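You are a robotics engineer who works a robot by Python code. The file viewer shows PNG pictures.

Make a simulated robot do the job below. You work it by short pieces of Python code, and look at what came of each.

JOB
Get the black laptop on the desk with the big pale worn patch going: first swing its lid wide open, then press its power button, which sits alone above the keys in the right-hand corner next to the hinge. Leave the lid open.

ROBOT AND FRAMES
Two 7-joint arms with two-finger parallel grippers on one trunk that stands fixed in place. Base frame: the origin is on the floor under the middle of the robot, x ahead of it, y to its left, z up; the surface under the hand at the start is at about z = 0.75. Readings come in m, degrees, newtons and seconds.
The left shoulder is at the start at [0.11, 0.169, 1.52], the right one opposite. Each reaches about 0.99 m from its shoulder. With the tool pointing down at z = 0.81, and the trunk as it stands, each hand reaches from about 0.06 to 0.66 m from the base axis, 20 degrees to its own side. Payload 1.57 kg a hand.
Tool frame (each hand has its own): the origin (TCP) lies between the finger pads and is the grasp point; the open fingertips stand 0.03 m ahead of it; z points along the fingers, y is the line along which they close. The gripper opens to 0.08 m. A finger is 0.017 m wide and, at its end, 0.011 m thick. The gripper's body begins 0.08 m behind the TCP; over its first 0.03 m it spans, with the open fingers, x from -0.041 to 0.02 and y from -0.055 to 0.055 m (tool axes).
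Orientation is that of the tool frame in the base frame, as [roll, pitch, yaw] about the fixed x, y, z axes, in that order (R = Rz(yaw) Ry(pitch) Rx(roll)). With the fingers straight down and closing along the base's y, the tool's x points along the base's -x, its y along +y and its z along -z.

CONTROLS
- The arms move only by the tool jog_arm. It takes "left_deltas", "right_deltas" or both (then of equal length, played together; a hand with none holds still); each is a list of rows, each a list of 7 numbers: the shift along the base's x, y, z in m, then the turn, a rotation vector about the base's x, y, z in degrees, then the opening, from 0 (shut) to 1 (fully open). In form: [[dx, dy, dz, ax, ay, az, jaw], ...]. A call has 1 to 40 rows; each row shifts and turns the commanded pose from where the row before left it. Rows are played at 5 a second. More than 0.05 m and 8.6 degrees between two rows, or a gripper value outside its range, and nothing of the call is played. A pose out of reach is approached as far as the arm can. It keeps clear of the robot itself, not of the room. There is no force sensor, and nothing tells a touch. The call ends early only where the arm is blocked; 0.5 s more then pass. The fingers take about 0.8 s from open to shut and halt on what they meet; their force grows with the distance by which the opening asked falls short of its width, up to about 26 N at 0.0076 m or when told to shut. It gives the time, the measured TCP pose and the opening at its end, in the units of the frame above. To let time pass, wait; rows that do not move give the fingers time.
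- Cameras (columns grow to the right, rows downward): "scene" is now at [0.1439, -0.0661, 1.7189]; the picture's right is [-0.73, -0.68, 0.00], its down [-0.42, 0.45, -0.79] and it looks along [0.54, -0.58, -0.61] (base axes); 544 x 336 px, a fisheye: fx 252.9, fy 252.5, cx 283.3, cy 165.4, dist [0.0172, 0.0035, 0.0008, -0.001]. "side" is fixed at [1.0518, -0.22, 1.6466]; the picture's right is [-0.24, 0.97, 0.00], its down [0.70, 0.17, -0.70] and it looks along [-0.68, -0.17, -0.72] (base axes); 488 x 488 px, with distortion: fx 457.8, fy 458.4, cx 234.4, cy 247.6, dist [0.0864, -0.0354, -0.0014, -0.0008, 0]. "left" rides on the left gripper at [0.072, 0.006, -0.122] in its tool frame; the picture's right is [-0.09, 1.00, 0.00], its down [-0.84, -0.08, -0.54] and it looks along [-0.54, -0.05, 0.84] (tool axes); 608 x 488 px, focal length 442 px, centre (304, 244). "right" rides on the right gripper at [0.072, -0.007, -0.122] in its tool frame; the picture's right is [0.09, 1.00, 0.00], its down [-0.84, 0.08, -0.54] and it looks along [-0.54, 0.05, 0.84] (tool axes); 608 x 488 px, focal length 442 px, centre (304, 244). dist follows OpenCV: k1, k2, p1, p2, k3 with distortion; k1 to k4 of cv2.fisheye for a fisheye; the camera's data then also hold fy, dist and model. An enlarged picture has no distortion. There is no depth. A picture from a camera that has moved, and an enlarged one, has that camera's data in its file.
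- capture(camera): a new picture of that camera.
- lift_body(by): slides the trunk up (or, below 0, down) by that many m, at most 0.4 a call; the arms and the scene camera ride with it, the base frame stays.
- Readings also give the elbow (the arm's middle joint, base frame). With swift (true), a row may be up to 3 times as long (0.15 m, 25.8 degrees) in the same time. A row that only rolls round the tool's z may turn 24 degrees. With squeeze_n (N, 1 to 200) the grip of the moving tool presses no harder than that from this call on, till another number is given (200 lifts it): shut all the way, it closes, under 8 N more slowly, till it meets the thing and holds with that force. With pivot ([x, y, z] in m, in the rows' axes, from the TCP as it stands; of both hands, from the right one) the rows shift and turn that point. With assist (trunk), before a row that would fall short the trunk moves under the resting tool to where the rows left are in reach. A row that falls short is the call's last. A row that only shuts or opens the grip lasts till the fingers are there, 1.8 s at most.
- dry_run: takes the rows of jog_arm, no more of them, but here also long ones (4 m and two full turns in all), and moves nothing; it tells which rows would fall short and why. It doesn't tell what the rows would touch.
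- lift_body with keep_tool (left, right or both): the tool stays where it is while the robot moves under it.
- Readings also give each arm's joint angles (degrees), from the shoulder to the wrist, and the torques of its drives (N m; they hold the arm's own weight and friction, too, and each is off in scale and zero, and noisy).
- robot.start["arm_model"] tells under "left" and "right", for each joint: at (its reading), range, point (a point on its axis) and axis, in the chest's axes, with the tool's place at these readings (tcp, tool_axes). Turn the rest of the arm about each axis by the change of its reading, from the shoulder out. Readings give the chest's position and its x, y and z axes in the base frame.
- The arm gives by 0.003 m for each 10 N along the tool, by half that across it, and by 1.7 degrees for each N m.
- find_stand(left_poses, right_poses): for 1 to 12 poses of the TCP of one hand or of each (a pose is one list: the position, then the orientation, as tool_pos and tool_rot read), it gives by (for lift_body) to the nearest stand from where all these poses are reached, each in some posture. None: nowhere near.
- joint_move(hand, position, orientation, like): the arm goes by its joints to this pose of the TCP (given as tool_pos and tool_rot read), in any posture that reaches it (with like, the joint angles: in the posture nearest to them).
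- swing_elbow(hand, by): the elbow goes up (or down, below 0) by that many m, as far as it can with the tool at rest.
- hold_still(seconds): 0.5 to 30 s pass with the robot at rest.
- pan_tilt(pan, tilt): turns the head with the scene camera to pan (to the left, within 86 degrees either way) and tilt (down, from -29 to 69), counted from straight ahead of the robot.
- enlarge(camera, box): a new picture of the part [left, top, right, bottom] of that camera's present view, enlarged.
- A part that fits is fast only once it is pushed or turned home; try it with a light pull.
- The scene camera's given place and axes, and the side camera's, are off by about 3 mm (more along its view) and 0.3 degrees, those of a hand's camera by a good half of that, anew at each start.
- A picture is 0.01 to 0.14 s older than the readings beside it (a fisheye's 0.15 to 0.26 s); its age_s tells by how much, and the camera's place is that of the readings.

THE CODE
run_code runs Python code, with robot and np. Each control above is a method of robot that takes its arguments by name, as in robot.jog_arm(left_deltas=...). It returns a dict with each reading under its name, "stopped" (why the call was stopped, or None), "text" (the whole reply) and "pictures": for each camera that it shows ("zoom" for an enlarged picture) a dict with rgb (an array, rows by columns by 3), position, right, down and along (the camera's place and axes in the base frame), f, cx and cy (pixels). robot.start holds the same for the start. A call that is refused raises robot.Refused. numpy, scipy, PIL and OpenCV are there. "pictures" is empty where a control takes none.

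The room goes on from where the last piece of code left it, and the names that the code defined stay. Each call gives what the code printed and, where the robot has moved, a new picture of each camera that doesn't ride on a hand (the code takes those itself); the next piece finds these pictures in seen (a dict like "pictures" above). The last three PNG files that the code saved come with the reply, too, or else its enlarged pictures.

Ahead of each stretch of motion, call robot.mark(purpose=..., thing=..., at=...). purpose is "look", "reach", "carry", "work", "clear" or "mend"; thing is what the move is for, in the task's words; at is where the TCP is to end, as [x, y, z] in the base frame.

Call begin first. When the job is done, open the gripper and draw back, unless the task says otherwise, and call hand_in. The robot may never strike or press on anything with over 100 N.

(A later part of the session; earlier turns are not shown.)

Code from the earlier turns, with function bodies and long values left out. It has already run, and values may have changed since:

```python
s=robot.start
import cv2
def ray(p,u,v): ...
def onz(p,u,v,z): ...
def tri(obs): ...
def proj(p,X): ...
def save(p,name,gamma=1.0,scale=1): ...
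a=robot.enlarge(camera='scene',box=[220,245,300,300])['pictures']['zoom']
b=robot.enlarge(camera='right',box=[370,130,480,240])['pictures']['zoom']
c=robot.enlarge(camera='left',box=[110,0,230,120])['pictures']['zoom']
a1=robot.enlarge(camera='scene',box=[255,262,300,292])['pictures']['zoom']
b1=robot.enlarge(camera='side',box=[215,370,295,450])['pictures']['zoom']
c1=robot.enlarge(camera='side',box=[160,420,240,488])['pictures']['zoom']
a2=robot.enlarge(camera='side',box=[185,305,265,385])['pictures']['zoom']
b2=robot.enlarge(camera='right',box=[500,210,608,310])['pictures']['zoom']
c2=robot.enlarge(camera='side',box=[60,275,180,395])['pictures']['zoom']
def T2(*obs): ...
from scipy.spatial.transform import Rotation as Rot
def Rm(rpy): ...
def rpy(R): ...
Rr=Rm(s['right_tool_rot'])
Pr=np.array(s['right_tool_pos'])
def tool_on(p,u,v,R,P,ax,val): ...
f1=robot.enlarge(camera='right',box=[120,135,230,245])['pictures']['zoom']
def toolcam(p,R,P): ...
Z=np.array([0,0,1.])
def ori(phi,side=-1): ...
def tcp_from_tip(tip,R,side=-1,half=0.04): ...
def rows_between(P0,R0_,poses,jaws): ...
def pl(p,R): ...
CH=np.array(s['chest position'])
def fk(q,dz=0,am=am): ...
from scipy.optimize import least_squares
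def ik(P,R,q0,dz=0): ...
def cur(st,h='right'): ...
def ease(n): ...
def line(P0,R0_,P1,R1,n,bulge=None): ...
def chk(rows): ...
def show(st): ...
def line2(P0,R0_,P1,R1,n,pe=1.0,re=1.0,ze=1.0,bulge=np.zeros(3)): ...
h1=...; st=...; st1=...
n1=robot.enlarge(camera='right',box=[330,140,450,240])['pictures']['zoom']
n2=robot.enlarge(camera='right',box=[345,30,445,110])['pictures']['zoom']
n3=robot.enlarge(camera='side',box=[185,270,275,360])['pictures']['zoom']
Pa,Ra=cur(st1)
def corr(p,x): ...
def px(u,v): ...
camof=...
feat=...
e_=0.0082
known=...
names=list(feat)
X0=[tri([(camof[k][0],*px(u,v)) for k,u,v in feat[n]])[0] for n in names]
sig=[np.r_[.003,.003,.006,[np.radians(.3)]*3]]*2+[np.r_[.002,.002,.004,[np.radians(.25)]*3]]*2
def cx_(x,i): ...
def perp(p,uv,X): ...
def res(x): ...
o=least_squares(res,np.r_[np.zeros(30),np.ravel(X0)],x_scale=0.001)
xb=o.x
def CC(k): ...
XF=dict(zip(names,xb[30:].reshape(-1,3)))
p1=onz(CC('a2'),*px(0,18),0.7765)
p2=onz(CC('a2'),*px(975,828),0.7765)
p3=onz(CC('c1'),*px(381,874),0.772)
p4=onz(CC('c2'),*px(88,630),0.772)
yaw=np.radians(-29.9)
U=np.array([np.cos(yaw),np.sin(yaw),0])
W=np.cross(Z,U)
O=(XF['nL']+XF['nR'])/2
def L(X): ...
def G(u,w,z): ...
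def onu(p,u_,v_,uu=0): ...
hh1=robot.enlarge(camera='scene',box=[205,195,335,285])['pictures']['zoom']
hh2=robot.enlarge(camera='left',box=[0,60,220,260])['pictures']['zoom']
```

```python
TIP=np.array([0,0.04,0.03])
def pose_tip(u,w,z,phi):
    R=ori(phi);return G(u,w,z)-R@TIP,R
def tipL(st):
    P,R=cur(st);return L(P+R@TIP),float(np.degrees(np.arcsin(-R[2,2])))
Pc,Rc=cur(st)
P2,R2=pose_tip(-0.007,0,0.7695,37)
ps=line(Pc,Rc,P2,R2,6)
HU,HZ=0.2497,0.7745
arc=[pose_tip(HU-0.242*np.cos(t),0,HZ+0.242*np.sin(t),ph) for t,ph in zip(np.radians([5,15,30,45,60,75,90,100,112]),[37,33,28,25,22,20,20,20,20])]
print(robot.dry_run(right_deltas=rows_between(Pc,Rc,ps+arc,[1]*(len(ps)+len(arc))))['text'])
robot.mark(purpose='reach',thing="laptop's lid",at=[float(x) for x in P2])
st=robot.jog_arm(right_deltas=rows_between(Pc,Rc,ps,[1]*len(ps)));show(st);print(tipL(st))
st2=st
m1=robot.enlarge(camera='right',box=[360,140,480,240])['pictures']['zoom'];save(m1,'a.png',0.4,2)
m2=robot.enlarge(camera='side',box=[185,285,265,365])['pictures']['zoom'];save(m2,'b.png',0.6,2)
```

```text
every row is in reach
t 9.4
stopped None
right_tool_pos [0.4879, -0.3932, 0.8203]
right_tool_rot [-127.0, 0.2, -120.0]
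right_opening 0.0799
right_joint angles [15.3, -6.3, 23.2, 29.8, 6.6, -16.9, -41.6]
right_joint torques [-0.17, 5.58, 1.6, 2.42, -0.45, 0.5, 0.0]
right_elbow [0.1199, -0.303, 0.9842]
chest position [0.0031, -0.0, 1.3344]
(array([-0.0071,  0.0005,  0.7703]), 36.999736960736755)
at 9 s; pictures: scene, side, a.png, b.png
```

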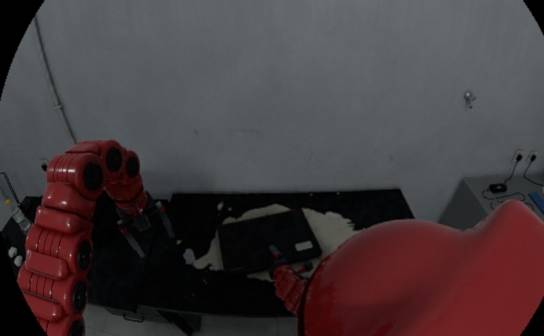

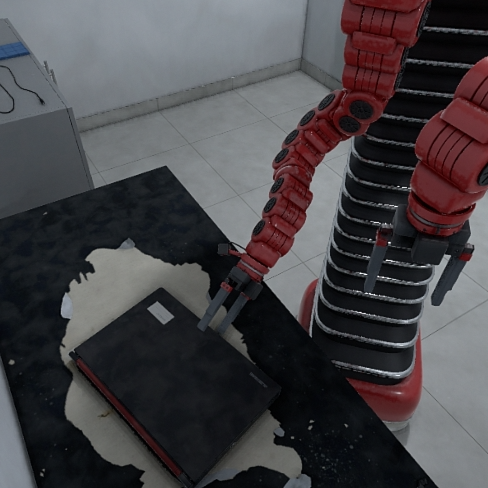

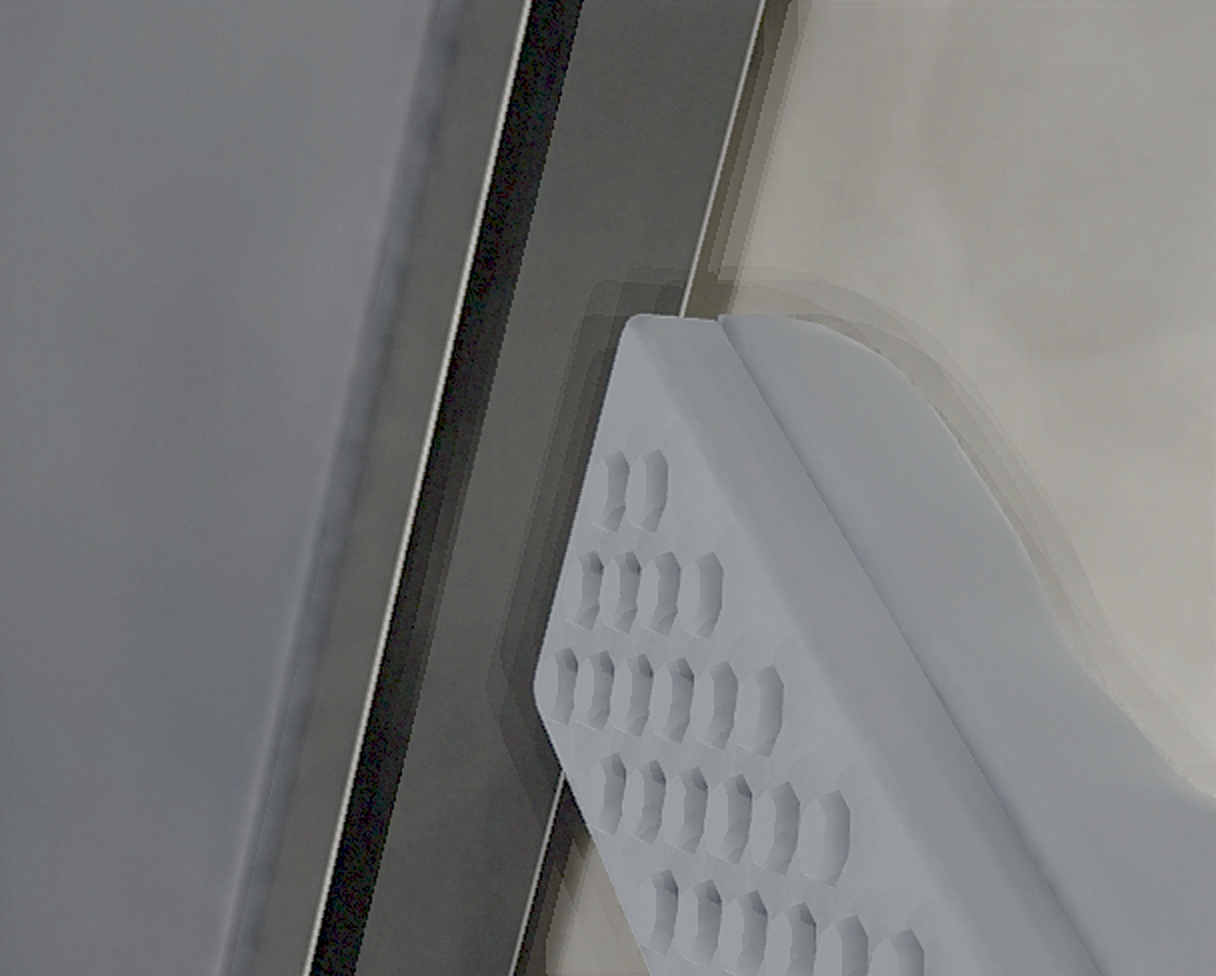

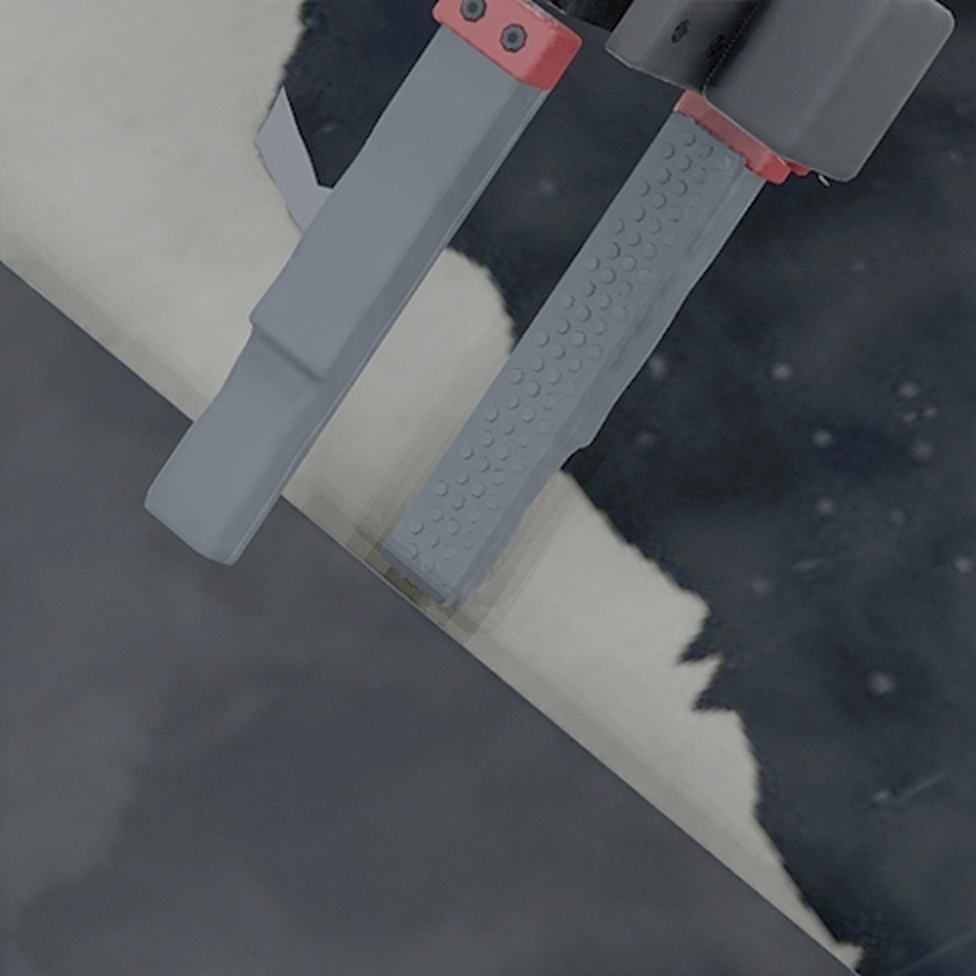

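```python
def ray2(p,u_,v_):
    o,d=ray(p,*px(u_,v_));o=L(o);d=np.array([d@U,d[2]]);d/=np.linalg.norm(d)
    return o[[0,2]],d
def off(p,u_,v_,X):
    o,d=ray2(p,u_,v_);n=np.array([-d[1],d[0]]);return n,float(n@(o-X))
M1=corr(m1,cx_(xb,4));M2=corr(m2,cx_(xb,1))
t_=tipL(st2)[0][[0,2]]
for nm,p,pts in [('tip',M1,[(624,325),(534,685)]),('lidlow',M1,[(461,320),(388,650)]),('floor',M1,[(512,320),(438,650)]),('lidtop',M1,[(378,320),(308,650)]),('tip',M2,[(381,556),(441,602)]),('lidtop',M2,[(290,500),(440,624),(700,840)])]:
    print(nm,[(np.round(off(p,*q,t_)[0],2),round(off(p,*q,t_)[1]*1000,2)) for q in pts])
for nm,q in [('lidlow',(461,320)),('floor',(512,320)),('lidtop',(378,320))]:
    print(nm,onu(M1,*q,0),onu(M1,*q,-0.001))
```

```text
tip [(array([0.82, 0.57]), -0.54), (array([0.82, 0.57]), -0.57)]
lidlow [(array([0.8, 0.6]), 5.36), (array([0.8, 0.6]), 5.25)]
floor [(array([0.81, 0.59]), 3.52), (array([0.81, 0.59]), 3.36)]
lidtop [(array([0.79, 0.62]), 8.39), (array([0.79, 0.62]), 8.31)]
tip [(array([ 0.91, -0.42]), -0.38), (array([ 0.91, -0.42]), -0.87)]
lidtop [(array([ 0.91, -0.41]), 2.35), (array([ 0.91, -0.41]), 2.34), (array([ 0.91, -0.41]), 2.46)]
lidlow [ 0.     -0.0046  0.7697] [-0.001  -0.0052  0.7711]
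floor [ 0.     -0.0039  0.7665] [-0.001  -0.0046  0.7679]
lidtop [-0.     -0.0055  0.7748] [-0.001  -0.0062  0.7761]
at 9 s; pictures: none, as the robot has not moved
```

```python
def arc_pose(th,r_,phi,w=0.0005):
    t=np.radians(th);return pose_tip(HU-r_*np.cos(t),w,HZ+r_*np.sin(t),phi)
Pc,Rc=cur(st)
ps=[pose_tip(-0.004,0.0005,0.7701,37),pose_tip(-0.001,0.0005,0.7700,37),pose_tip(0.0007,0.0005,0.7700,37),pose_tip(0.0011,0.0005,0.7703,37),
    arc_pose(-0.6,0.2483,37),arc_pose(0.1,0.2480,36.5),arc_pose(1.2,0.2478,35),arc_pose(2.5,0.2476,33),arc_pose(3.8,0.2474,31)]
robot.mark(purpose='work',thing="laptop's lid",at=[float(x) for x in ps[-1][0]])
rows=rows_between(Pc,Rc,ps,[1]*len(ps));chk(rows)
st=robot.jog_arm(right_deltas=rows);show(st);print(tipL(st))
m3=robot.enlarge(camera='right',box=[340,110,520,260])['pictures']['zoom'];save(m3,'a.png',0.45,2)
m4=robot.enlarge(camera='side',box=[150,280,300,430])['pictures']['zoom'];save(m4,'b.png',0.6,2)
```

```text
9 rows, max step 0.0057 2.0
t 11.8
stopped None
right_tool_pos [0.4925, -0.3949, 0.8402]
right_tool_rot [-121.5, -0.3, -120.2]
right_opening 0.0799
right_joint angles [16.0, -6.8, 21.6, 30.1, -1.5, -15.8, -39.7]
right_joint torques [-0.29, 21.29, 3.72, 9.4, -1.23, 5.22, -0.02]
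right_elbow [0.1118, -0.2891, 0.9755]
chest position [0.0029, -0.0001, 1.3344]
(array([0.0025, 0.0009, 0.7904]), 31.499518709724775)
at 12 s; pictures: scene, side, a.png, b.png
```

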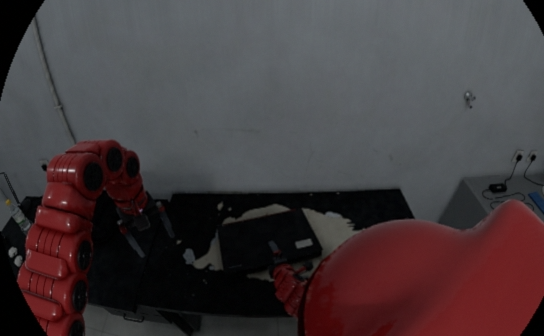

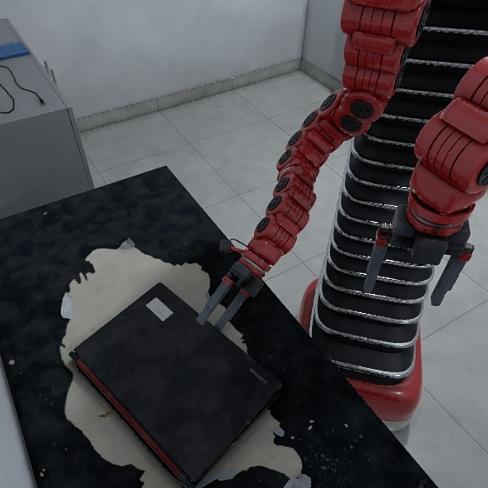

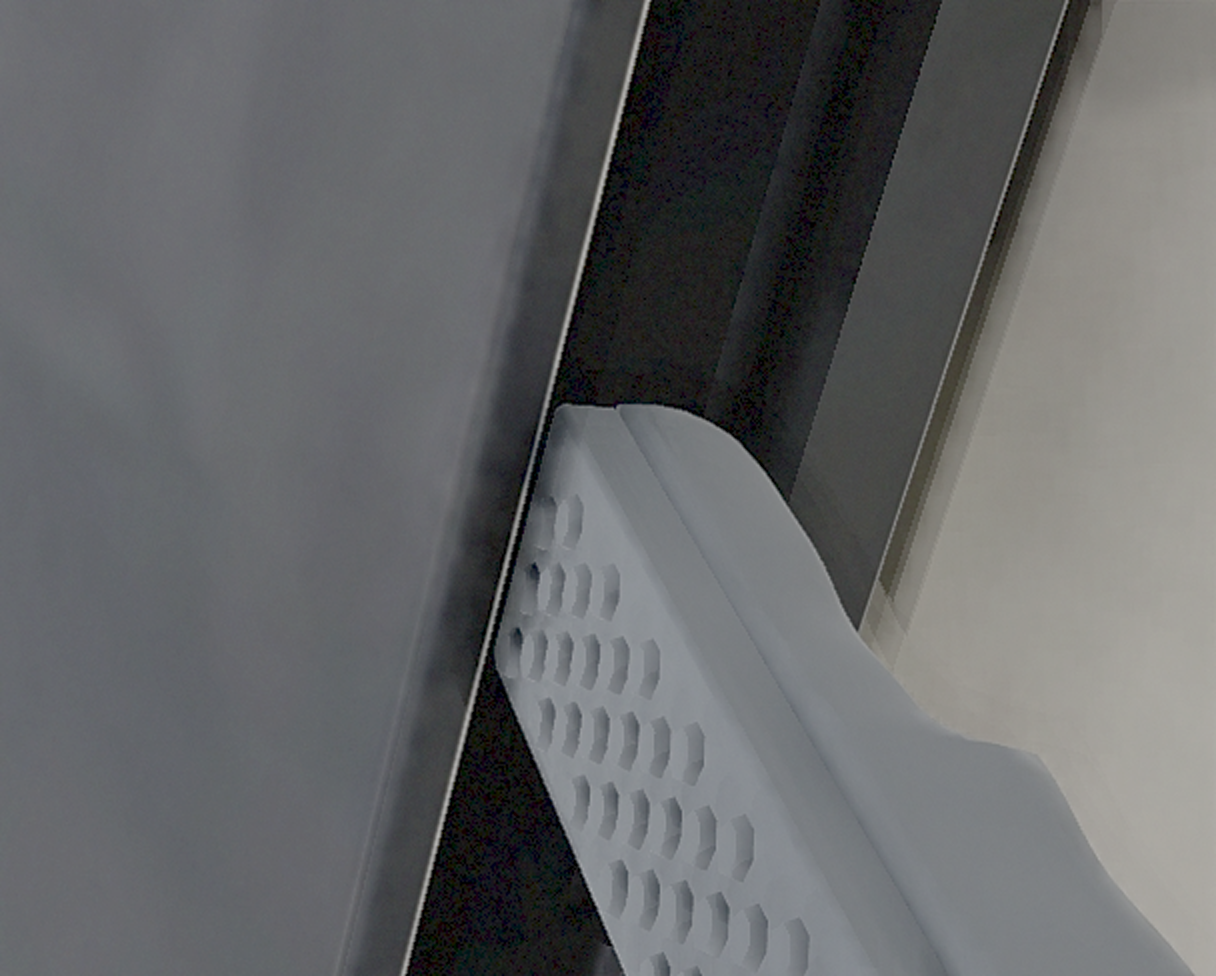

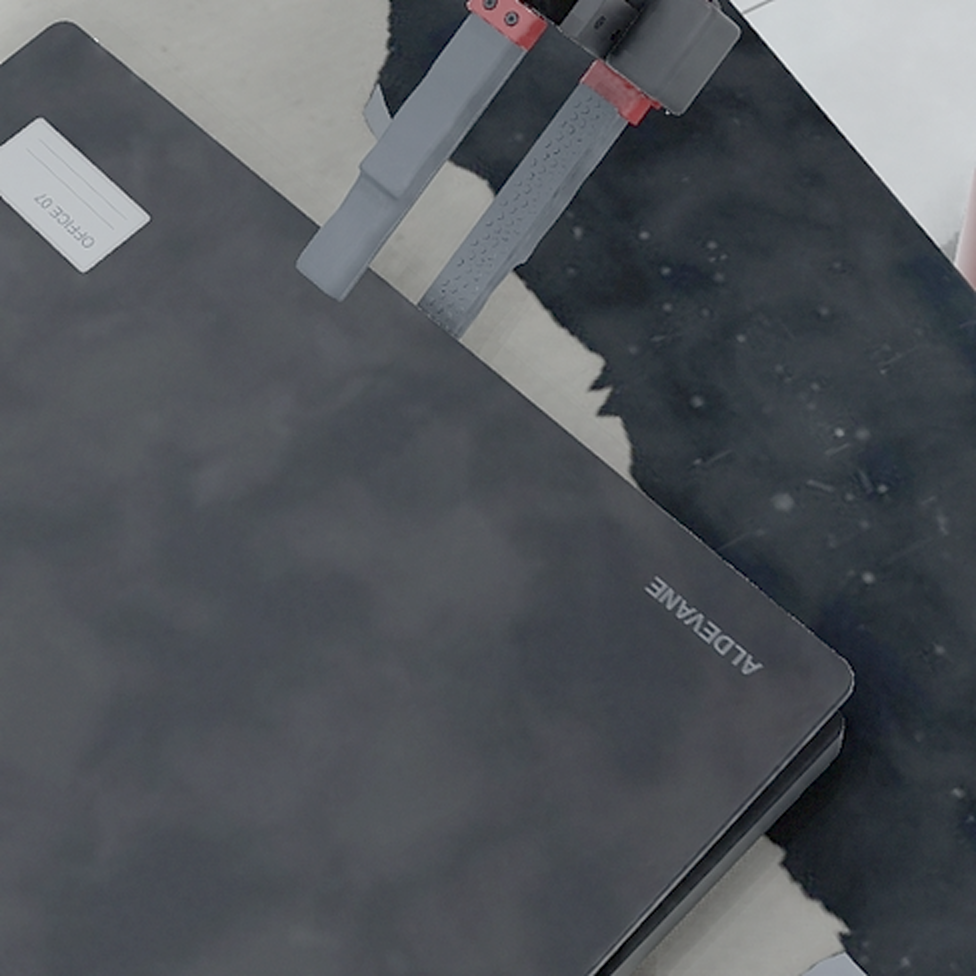

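```python
c1b=robot.enlarge(camera='side',box=[160,420,240,488])['pictures']['zoom']
c2b=robot.enlarge(camera='side',box=[60,275,180,395])['pictures']['zoom']
def track(pa,pb,u_,v_,h=25,sr=30):
    ga=cv2.cvtColor(pa['rgb'],cv2.COLOR_RGB2GRAY).astype(np.float32);gb=cv2.cvtColor(pb['rgb'],cv2.COLOR_RGB2GRAY).astype(np.float32)
    u_=int(u_);v_=int(v_);t=ga[v_-h:v_+h,u_-h:u_+h];x0=max(0,u_-h-sr);y0=max(0,v_-h-sr)
    m=cv2.matchTemplate(gb[y0:v_+h+sr,x0:u_+h+sr],t,cv2.TM_CCOEFF_NORMED);_,mx,_,loc=cv2.minMaxLoc(m)
    return loc[0]+x0+h,loc[1]+y0+h,mx
def base_shift(c1b,c2b):
    for pa,pb,(u_,v_),z in [(c1,c1b,(185,438),0.7745),(c1,c1b,(443,190),0.763),(c2,c2b,(50,322),0.7745)]:
        x,y,mx=track(pa,pb,u_,v_,h=18)
        print(np.round((L(onz(pb,x,y,z))-L(onz(pa,u_,v_,z)))*1000,1),round(mx,2))
base_shift(c1b,c2b)
def force(st,ref):
    q=np.array(st['right_joint angles']);dz=st['chest position'][2]-CH[2]
    def tp(q): p,R,_=fk(q,dz);return p+R@TIP
    J=np.array([(tp(q+np.eye(7)[i]*0.01)-tp(q))/np.radians(0.01) for i in range(7)])
    dt=np.array(st['right_joint torques'])-np.array(ref['right_joint torques'])
    f=np.linalg.lstsq(J,dt,rcond=None)[0];return np.array([f@U,f@W,f[2]]),np.round(J@f-dt,2),tp(q)-(cur(st)[0]+cur(st)[1]@TIP)
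print(force(st,st2))
M3=corr(m3,cx_(xb,4));M4=corr(m4,cx_(xb,1));t_=tipL(st)[0][[0,2]]
for nm,p,pts in [('tip',M3,[(555,410),(496,655)]),('lidlow',M3,[(546,410),(484,655)]),('lidtop',M3,[(483,410),(415,655)]),('lidtop',M4,[(418,306),(459,339),(640,488)])]:
    print(nm,[(np.round(off(p,*q,t_)[0],2),round(off(p,*q,t_)[1]*1000,2)) for q in pts])
print('floor',onu(M3,940,0),onu(M3,790,495))
```

```text
[0. 0. 0.] 0.98
[0. 0. 0.] 0.79
[0. 0. 0.] 0.99
(array([9.9455, 0.8923, 1.6098]), array([-1.48, -0.17,  0.52,  0.05, -0.54, -0.52,  0.06]), array([-0.0905, -0.0854, -0.0068]))
tip [(array([0.76, 0.65]), -2.12), (array([0.76, 0.65]), -2.3)]
lidlow [(array([0.76, 0.65]), -1.64), (array([0.76, 0.65]), -1.63)]
lidtop [(array([0.75, 0.67]), 1.74), (array([0.74, 0.67]), 2.26)]
lidtop [(array([ 0.91, -0.42]), -5.34), (array([ 0.91, -0.42]), -5.51), (array([ 0.91, -0.42]), -5.4)]
floor [-0.     -0.0296  0.7673] [-0.      0.0006  0.7671]
at 12 s; pictures: 071_zoom.png, 072_zoom.png
```

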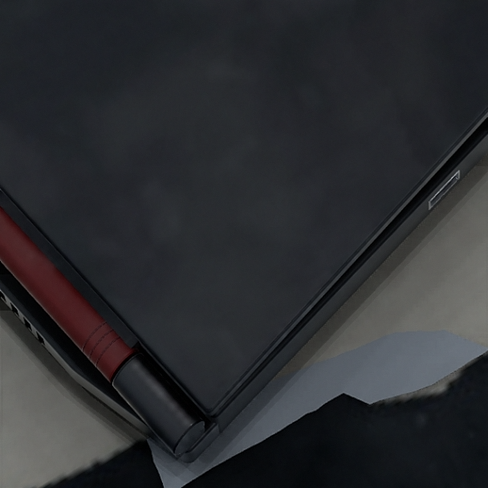

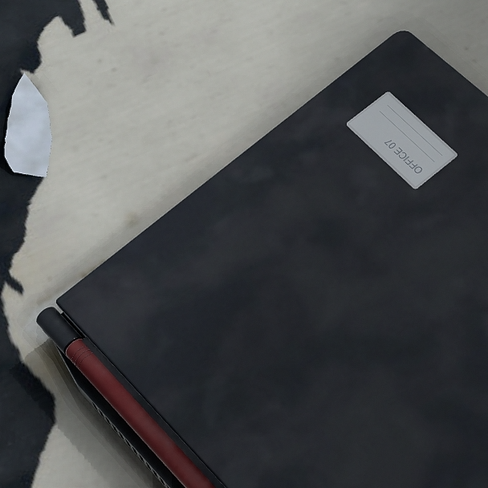

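```python
cmd=ps[-1]
ps=[arc_pose(th,r_,ph) for th,r_,ph in [(5.2,0.2474,28.5),(7,0.2473,25.5),(9.3,0.2471,22.5),(12,0.2467,20),(15,0.2461,18),(18.5,0.2452,16.5),(22,0.2442,15.5),(25.5,0.2432,15),(28.5,0.2424,15),(30,0.242,15)]]
restarc=[arc_pose(th,0.241,15) for th in (40,50,60,70,80,90,100,112)]
d=robot.dry_run(right_deltas=rows_between(*cmd,ps+restarc,[1]*(len(ps)+len(restarc))));print(d['text'])
if 'every row' in d['text']:
    robot.mark(purpose='work',thing="laptop's lid",at=[float(x) for x in ps[-1][0]])
    rows=rows_between(*cmd,ps,[1]*len(ps));chk(rows)
    st=robot.jog_arm(right_deltas=rows);show(st);print(tipL(st),L(ps[-1][0]+ps[-1][1]@TIP));cmd=ps[-1]
    m5=robot.capture(camera='right')['pictures']['right'];save(m5,'a.png',0.5,2)
    m6=robot.enlarge(camera='side',box=[120,230,320,430])['pictures']['zoom'];save(m6,'b.png',0.6,2)
    base_shift(robot.enlarge(camera='side',box=[160,420,240,488])['pictures']['zoom'],robot.enlarge(camera='side',box=[60,275,180,395])['pictures']['zoom'])
```

```text
every row is in reach
10 rows, max step 0.0146 3.0
t 14.3
stopped None
right_tool_pos [0.5118, -0.4065, 0.9401]
right_tool_rot [-105.5, -0.4, -120.1]
right_opening 0.0799
right_joint angles [23.4, -6.6, 19.7, 32.5, -11.7, -13.8, -40.0]
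right_joint torques [-0.08, 16.18, 1.37, 6.61, -1.14, 2.79, -0.08]
right_elbow [0.1098, -0.2762, 0.9792]
chest position [0.0028, 0.0002, 1.3339]
(array([0.0385, 0.0003, 0.8935]), 15.499612783824338) [0.0401 0.0005 0.8955]
[0. 0. 0.] 0.85
[0. 0. 0.] 0.88
[0. 0. 0.] 0.93
at 14 s; pictures: scene, side, a.png, b.png
```

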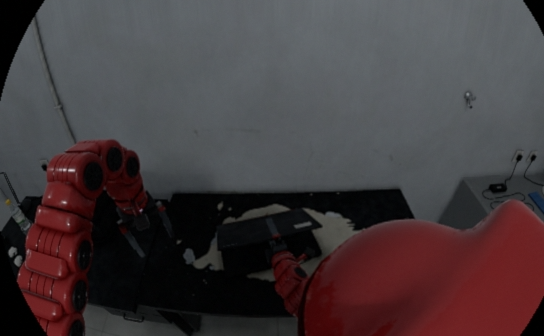

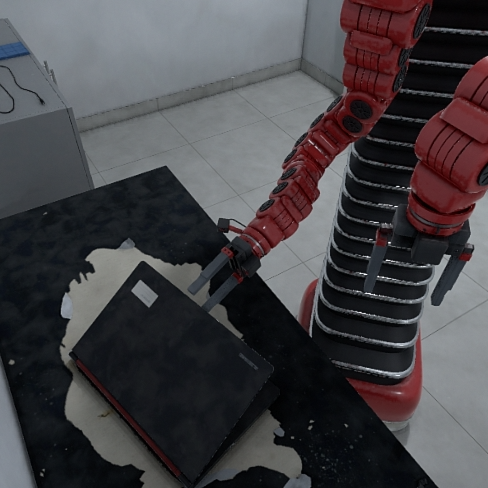

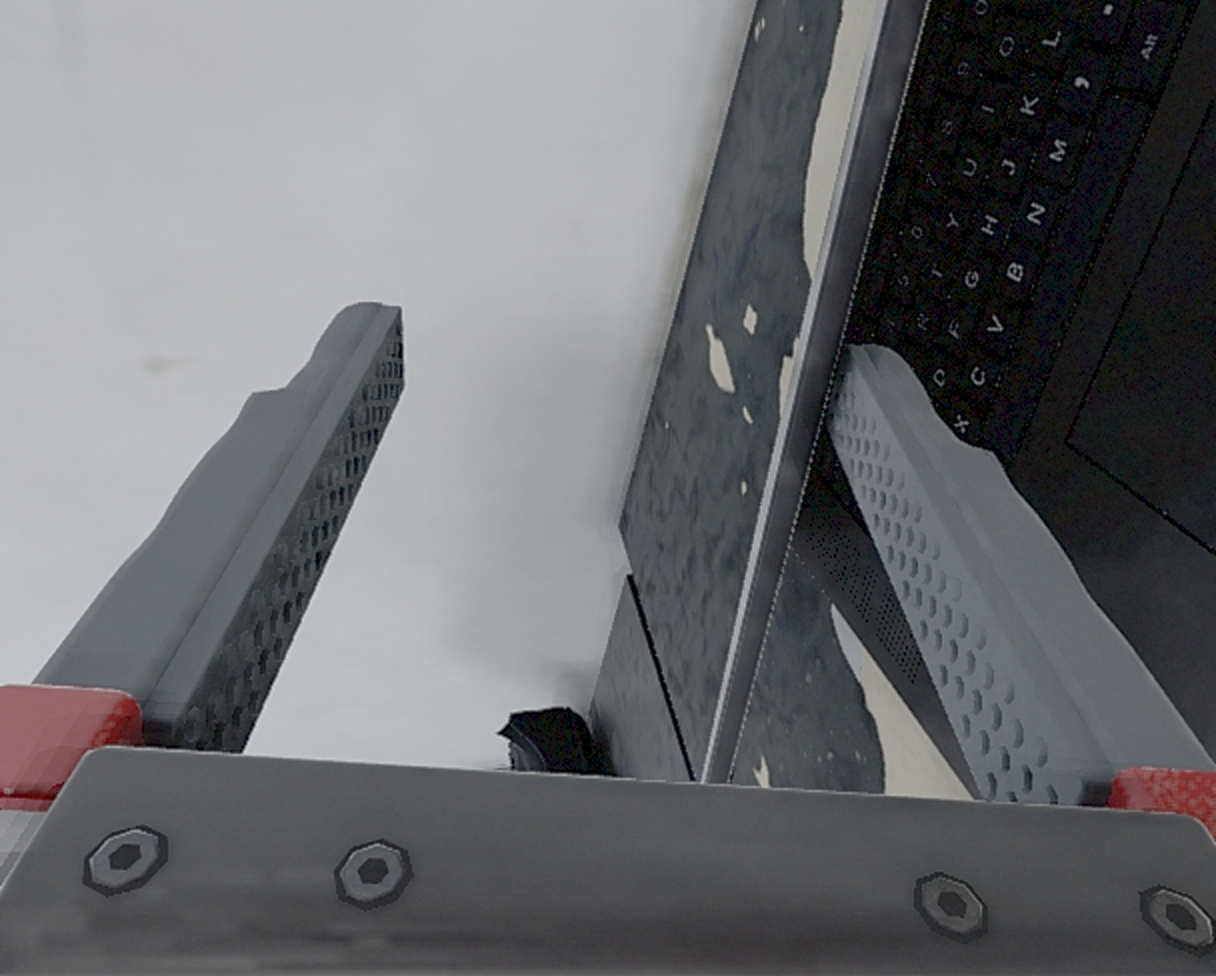

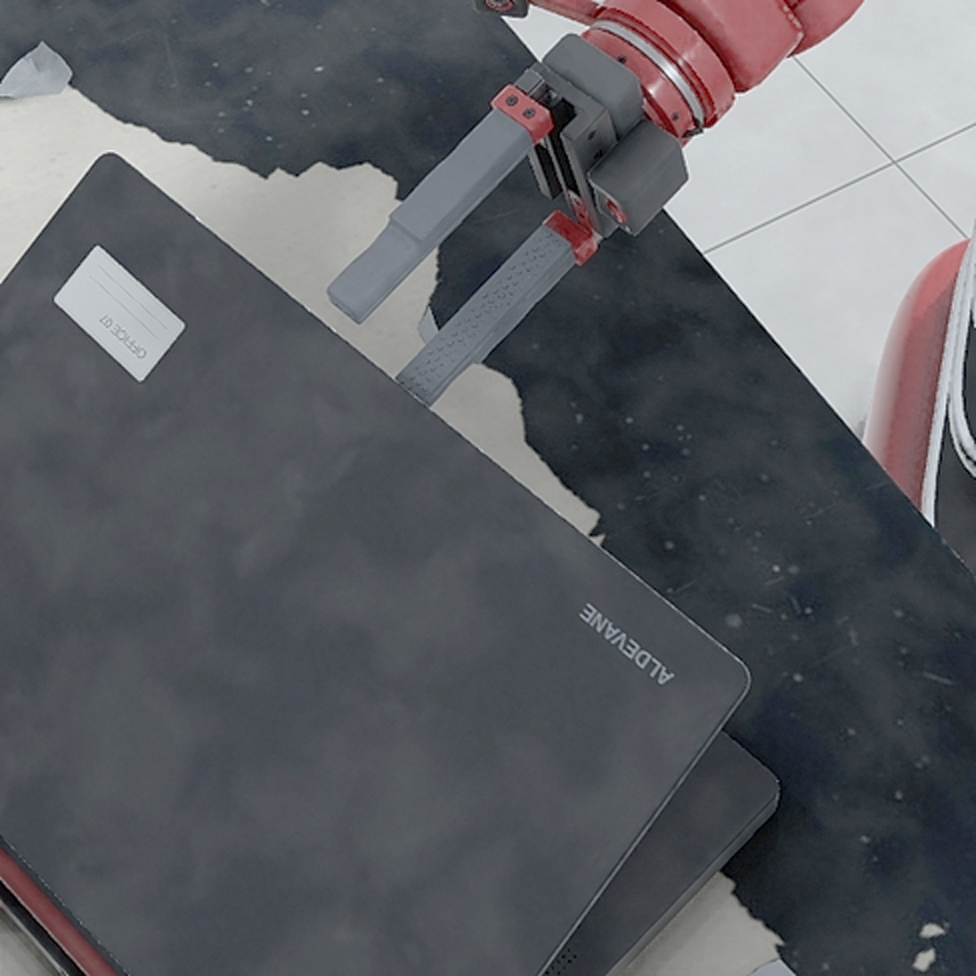

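```python
M5=corr(m5,cx_(xb,4));M6=corr(m6,cx_(xb,1));t_=tipL(st)[0][[0,2]]
for nm,p,pts in [('tip',M5,[(845,347),(827,420)]),('lidlow',M5,[(843,345),(824,420)]),('lidtop',M5,[(808,345),(788,420)]),('lidtop',M6,[(397,379),(431,407),(600,543)])]:
    print(nm,[(np.round(off(p,*q,t_)[0],2),round(off(p,*q,t_)[1]*1000,2)) for q in pts])
n1_,d1=off(M5,798,380,t_);n2_,d2=off(M6,415,394,t_)
e=t_+np.linalg.solve([n1_,n2_],[d1,d2]);print('lid top edge',e,np.hypot(e[0]-HU,e[1]-HZ),np.degrees(np.arctan2(e[1]-HZ,HU-e[0])),'tip r',np.hypot(t_[0]-HU,t_[1]-HZ))
HH=corr(hh1,cx_(xb,0))
w1=L(onz(HH,*px(0,149),0.7506));w2=L(onz(HH,*px(1087,127),0.7506));print(w1,w2)
print('desk far edge u at w=-0.192:',np.interp(-0.192,[w2[1],w1[1]],[w2[0],w1[0]]))
for th in (105,110,115,120): print(th,HU-0.252*np.cos(np.radians(th))+0.003)
```

```text
tip [(array([0.56, 0.83]), -1.57), (array([0.56, 0.83]), -1.77)]
lidlow [(array([0.55, 0.83]), -1.14), (array([0.55, 0.83]), -1.23)]
lidtop [(array([0.52, 0.85]), 4.98), (array([0.52, 0.85]), 5.39)]
lidtop [(array([ 0.9 , -0.44]), -8.27), (array([ 0.9 , -0.44]), -8.1), (array([ 0.9 , -0.44]), -8.24)]
lid top edge [0.0339 0.9026] 0.250948328673171 30.682563740219276 tip r 0.24240169523324198
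[0.5038 0.2607 0.7506] [ 0.32   -0.4185  0.7506]
desk far edge u at w=-0.192: 0.38128584619376393
105 0.3179223993658353
110 0.3388890761180685
115 0.35919980195865625
120 0.3786999999999999
at 14 s; pictures: none, as the robot has not moved
```

```python
n=20
ps=[arc_pose(30+83*e,0.242-0.001*min(1,3*e),15+9*e*e) for e in ease(n)]
rows=rows_between(*cmd,ps,[1]*len(ps));chk(rows)
d=robot.dry_run(right_deltas=rows);print(d['text'])
if 'every row' in d['text']:
    robot.mark(purpose='work',thing="laptop's lid",at=[float(x) for x in ps[-1][0]])
    st=robot.jog_arm(right_deltas=rows);show(st);print(tipL(st),L(ps[-1][0]+ps[-1][1]@TIP));cmd=ps[-1]
    m7=robot.capture(camera='right')['pictures']['right'];save(m7,'a.png',0.5,2)
    m8=robot.enlarge(camera='scene',box=[200,170,340,290])['pictures']['zoom'];save(m8,'b.png',0.5,2)
    m9=robot.capture(camera='left')['pictures']['left'];save(m9,'c.png',0.5,2)
```

```text
20 rows, max step 0.0273 0.9
every row is in reach
t 18.7
stopped None
right_tool_pos [0.7822, -0.5627, 1.0418]
right_tool_rot [-114.0, -0.1, -119.8]
right_opening 0.0799
right_joint angles [2.0, 18.8, 20.4, 9.4, 27.6, -11.5, -96.7]
right_joint torques [0.48, 13.28, 2.89, 2.3, 0.14, 1.16, -0.05]
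right_elbow [0.4181, -0.3425, 1.1285]
chest position [0.0043, -0.0018, 1.3329]
(array([0.3437, 0.    , 0.9931]), 23.999961146483326) [0.3439 0.0005 0.9963]
at 19 s; pictures: scene, side, a.png, b.png, c.png
```

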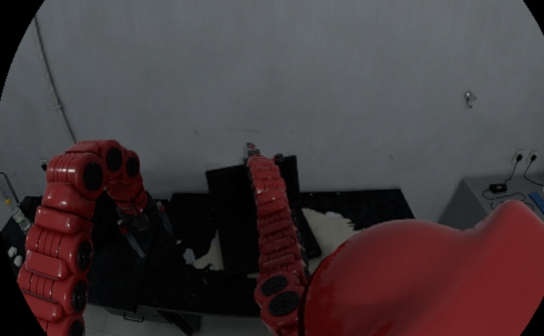

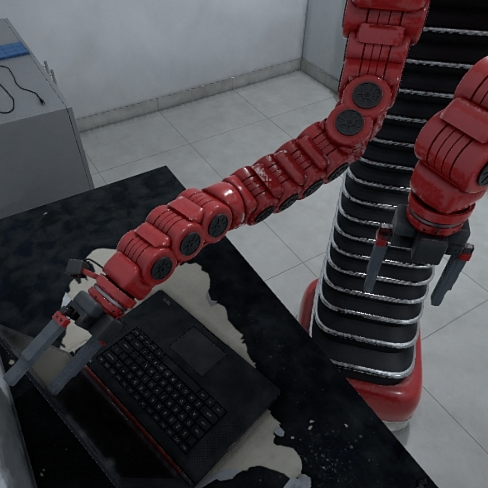

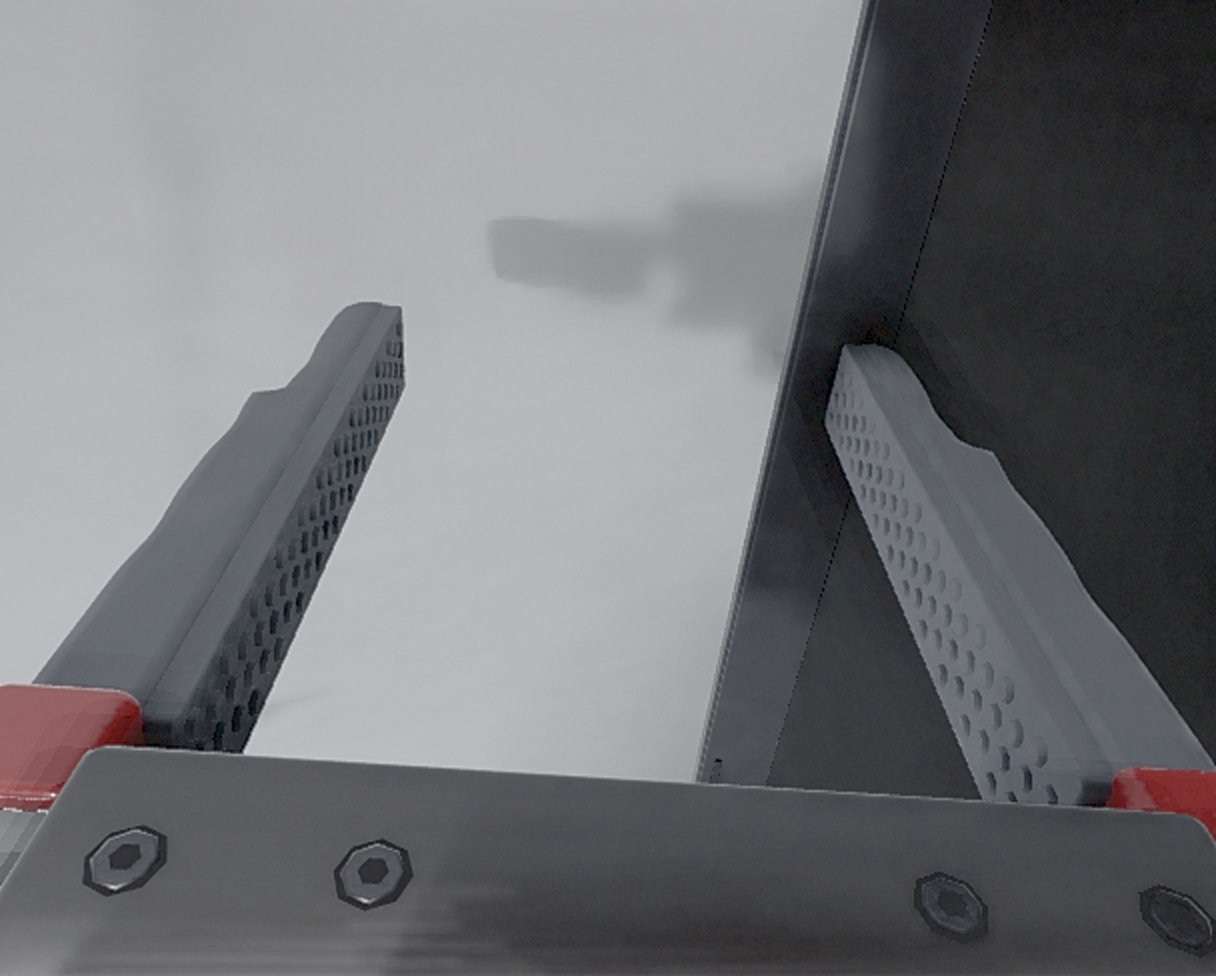

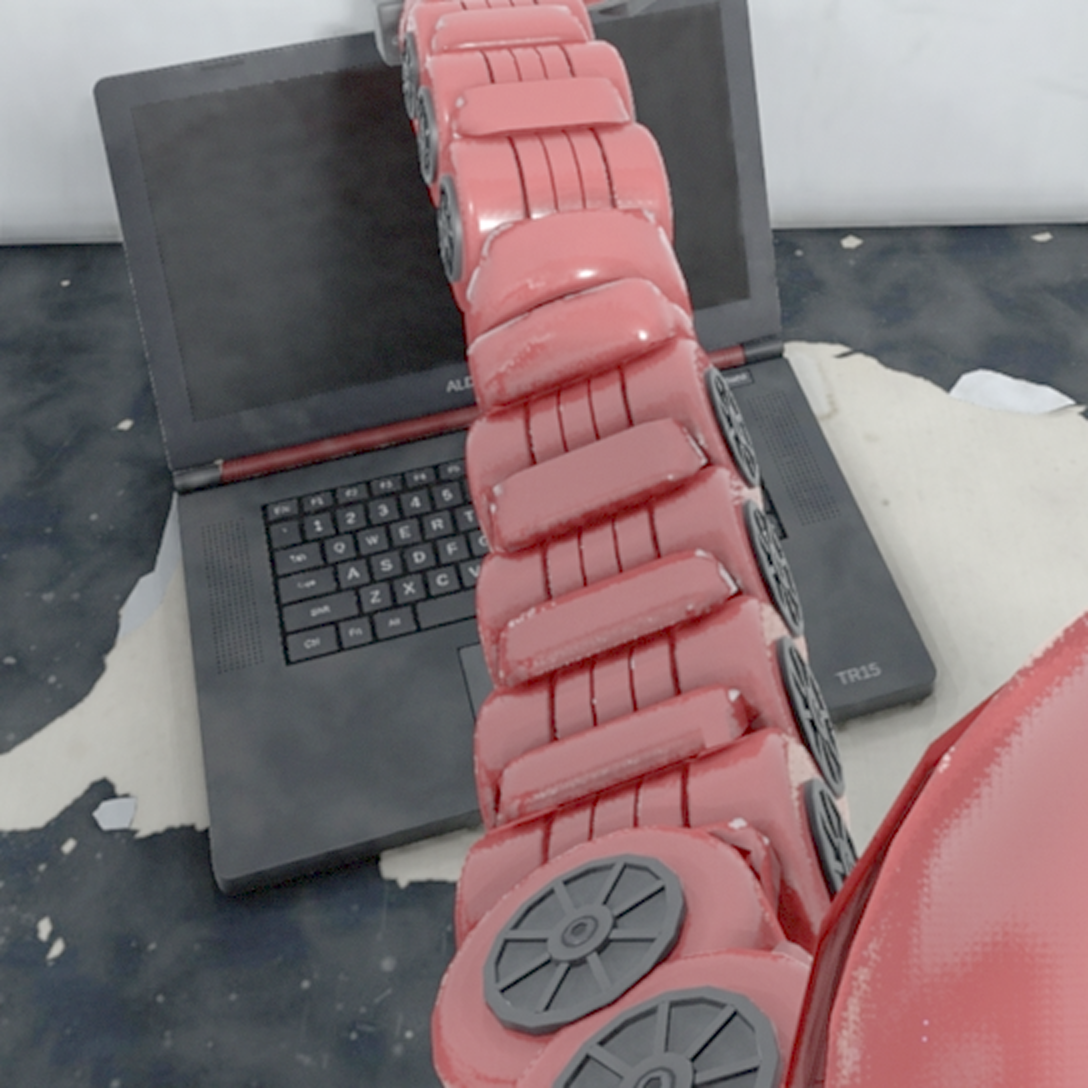

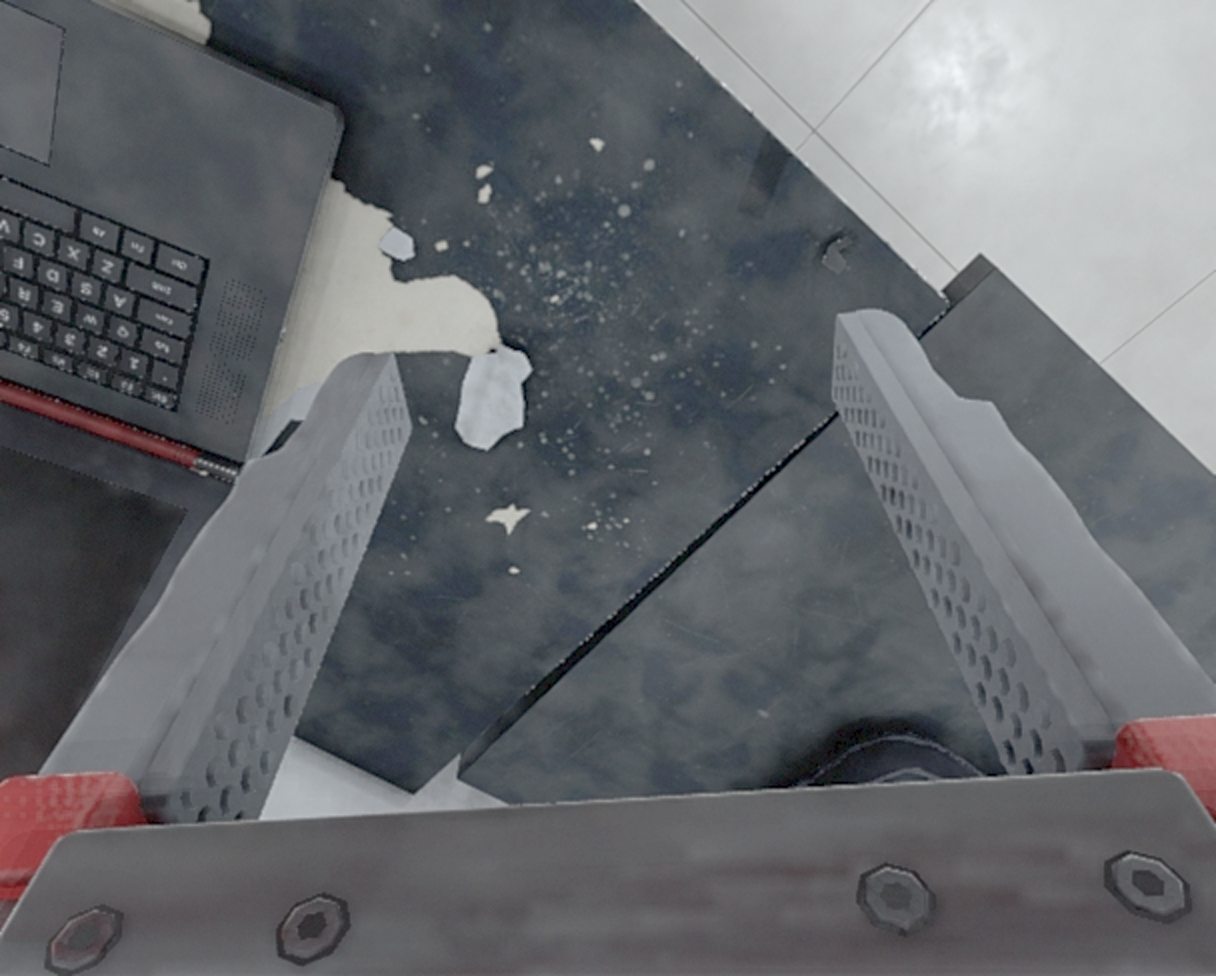

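```python
uv=proj(seen['scene'],onz(m8,735/2,378/2,0.77));print(uv)
k1=robot.enlarge(camera='scene',box=[int(uv[0])-20,int(uv[1])-16,int(uv[0])+20,int(uv[1])+16])['pictures']['zoom'];save(k1,'a.png',0.5,2)
k2=robot.enlarge(camera='side',box=[60,300,150,390])['pictures']['zoom'];save(k2,'b.png',0.5,2)
print(L(onz(corr(m8,cx_(xb,0)),735/2,378/2,0.771)))
```

```text
[295.0414 213.5047]
[ 0.2302 -0.1541  0.771 ]
at 19 s; pictures: a.png, b.png
```

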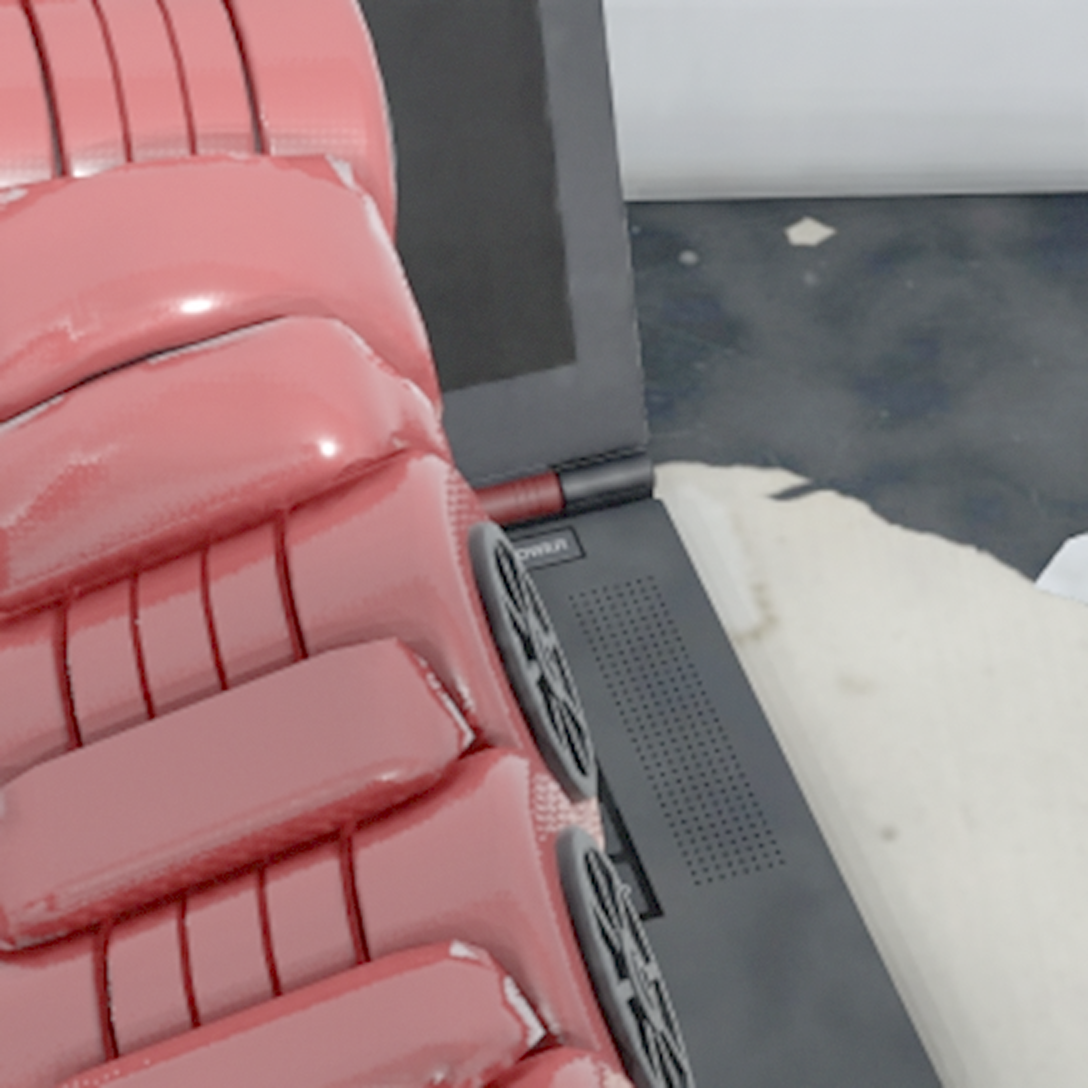

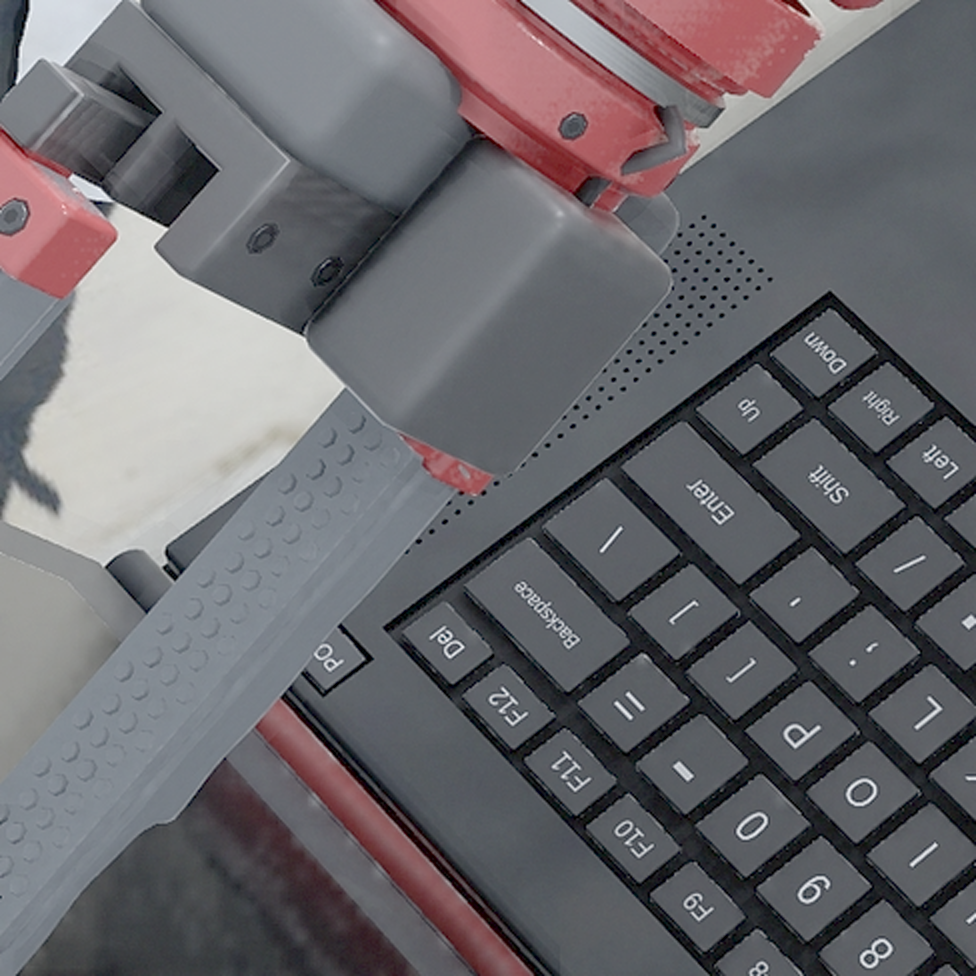

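```python
K1=corr(k1,cx_(xb,0));K2=corr(k2,cx_(xb,1))
print(L(T2((K1,663,915),(K2,831,291))))
for z in (0.7695,0.7705):
    print(z)
    for nm,p,q in [('btn back right',K1,(574,526)),('btn front right',K1,(585,556)),('btn front left',K2,(373,659)),('btn back left',K2,(324,696)),('kbd back right',K2,(384,629)),('deck back',K1,(660,500)),('deck back',K2,(293,690))]:
        print(nm,L(onz(p,*px(*q),z)))
```

```text
[ 0.5158 -0.5764  0.7709] [0.0006 0.0006]
[ 0.1085 -0.1446  0.7709]
0.7695
btn back right [ 0.2361 -0.1656  0.7695]
btn front right [ 0.2251 -0.1649  0.7695]
btn front left [ 0.2247 -0.1423  0.7695]
btn back left [ 0.2361 -0.1423  0.7695]
kbd back right [ 0.2193 -0.1464  0.7695]
deck back [ 0.2382 -0.1915  0.7695]
deck back [ 0.2395 -0.1479  0.7695]
0.7705
btn back right [ 0.2353 -0.1652  0.7705]
btn front right [ 0.2243 -0.1645  0.7705]
btn front left [ 0.2249 -0.1416  0.7705]
btn back left [ 0.2363 -0.1417  0.7705]
kbd back right [ 0.2195 -0.1457  0.7705]
deck back [ 0.2373 -0.1911  0.7705]
deck back [ 0.2397 -0.1472  0.7705]
at 19 s; pictures: none, as the robot has not moved
```

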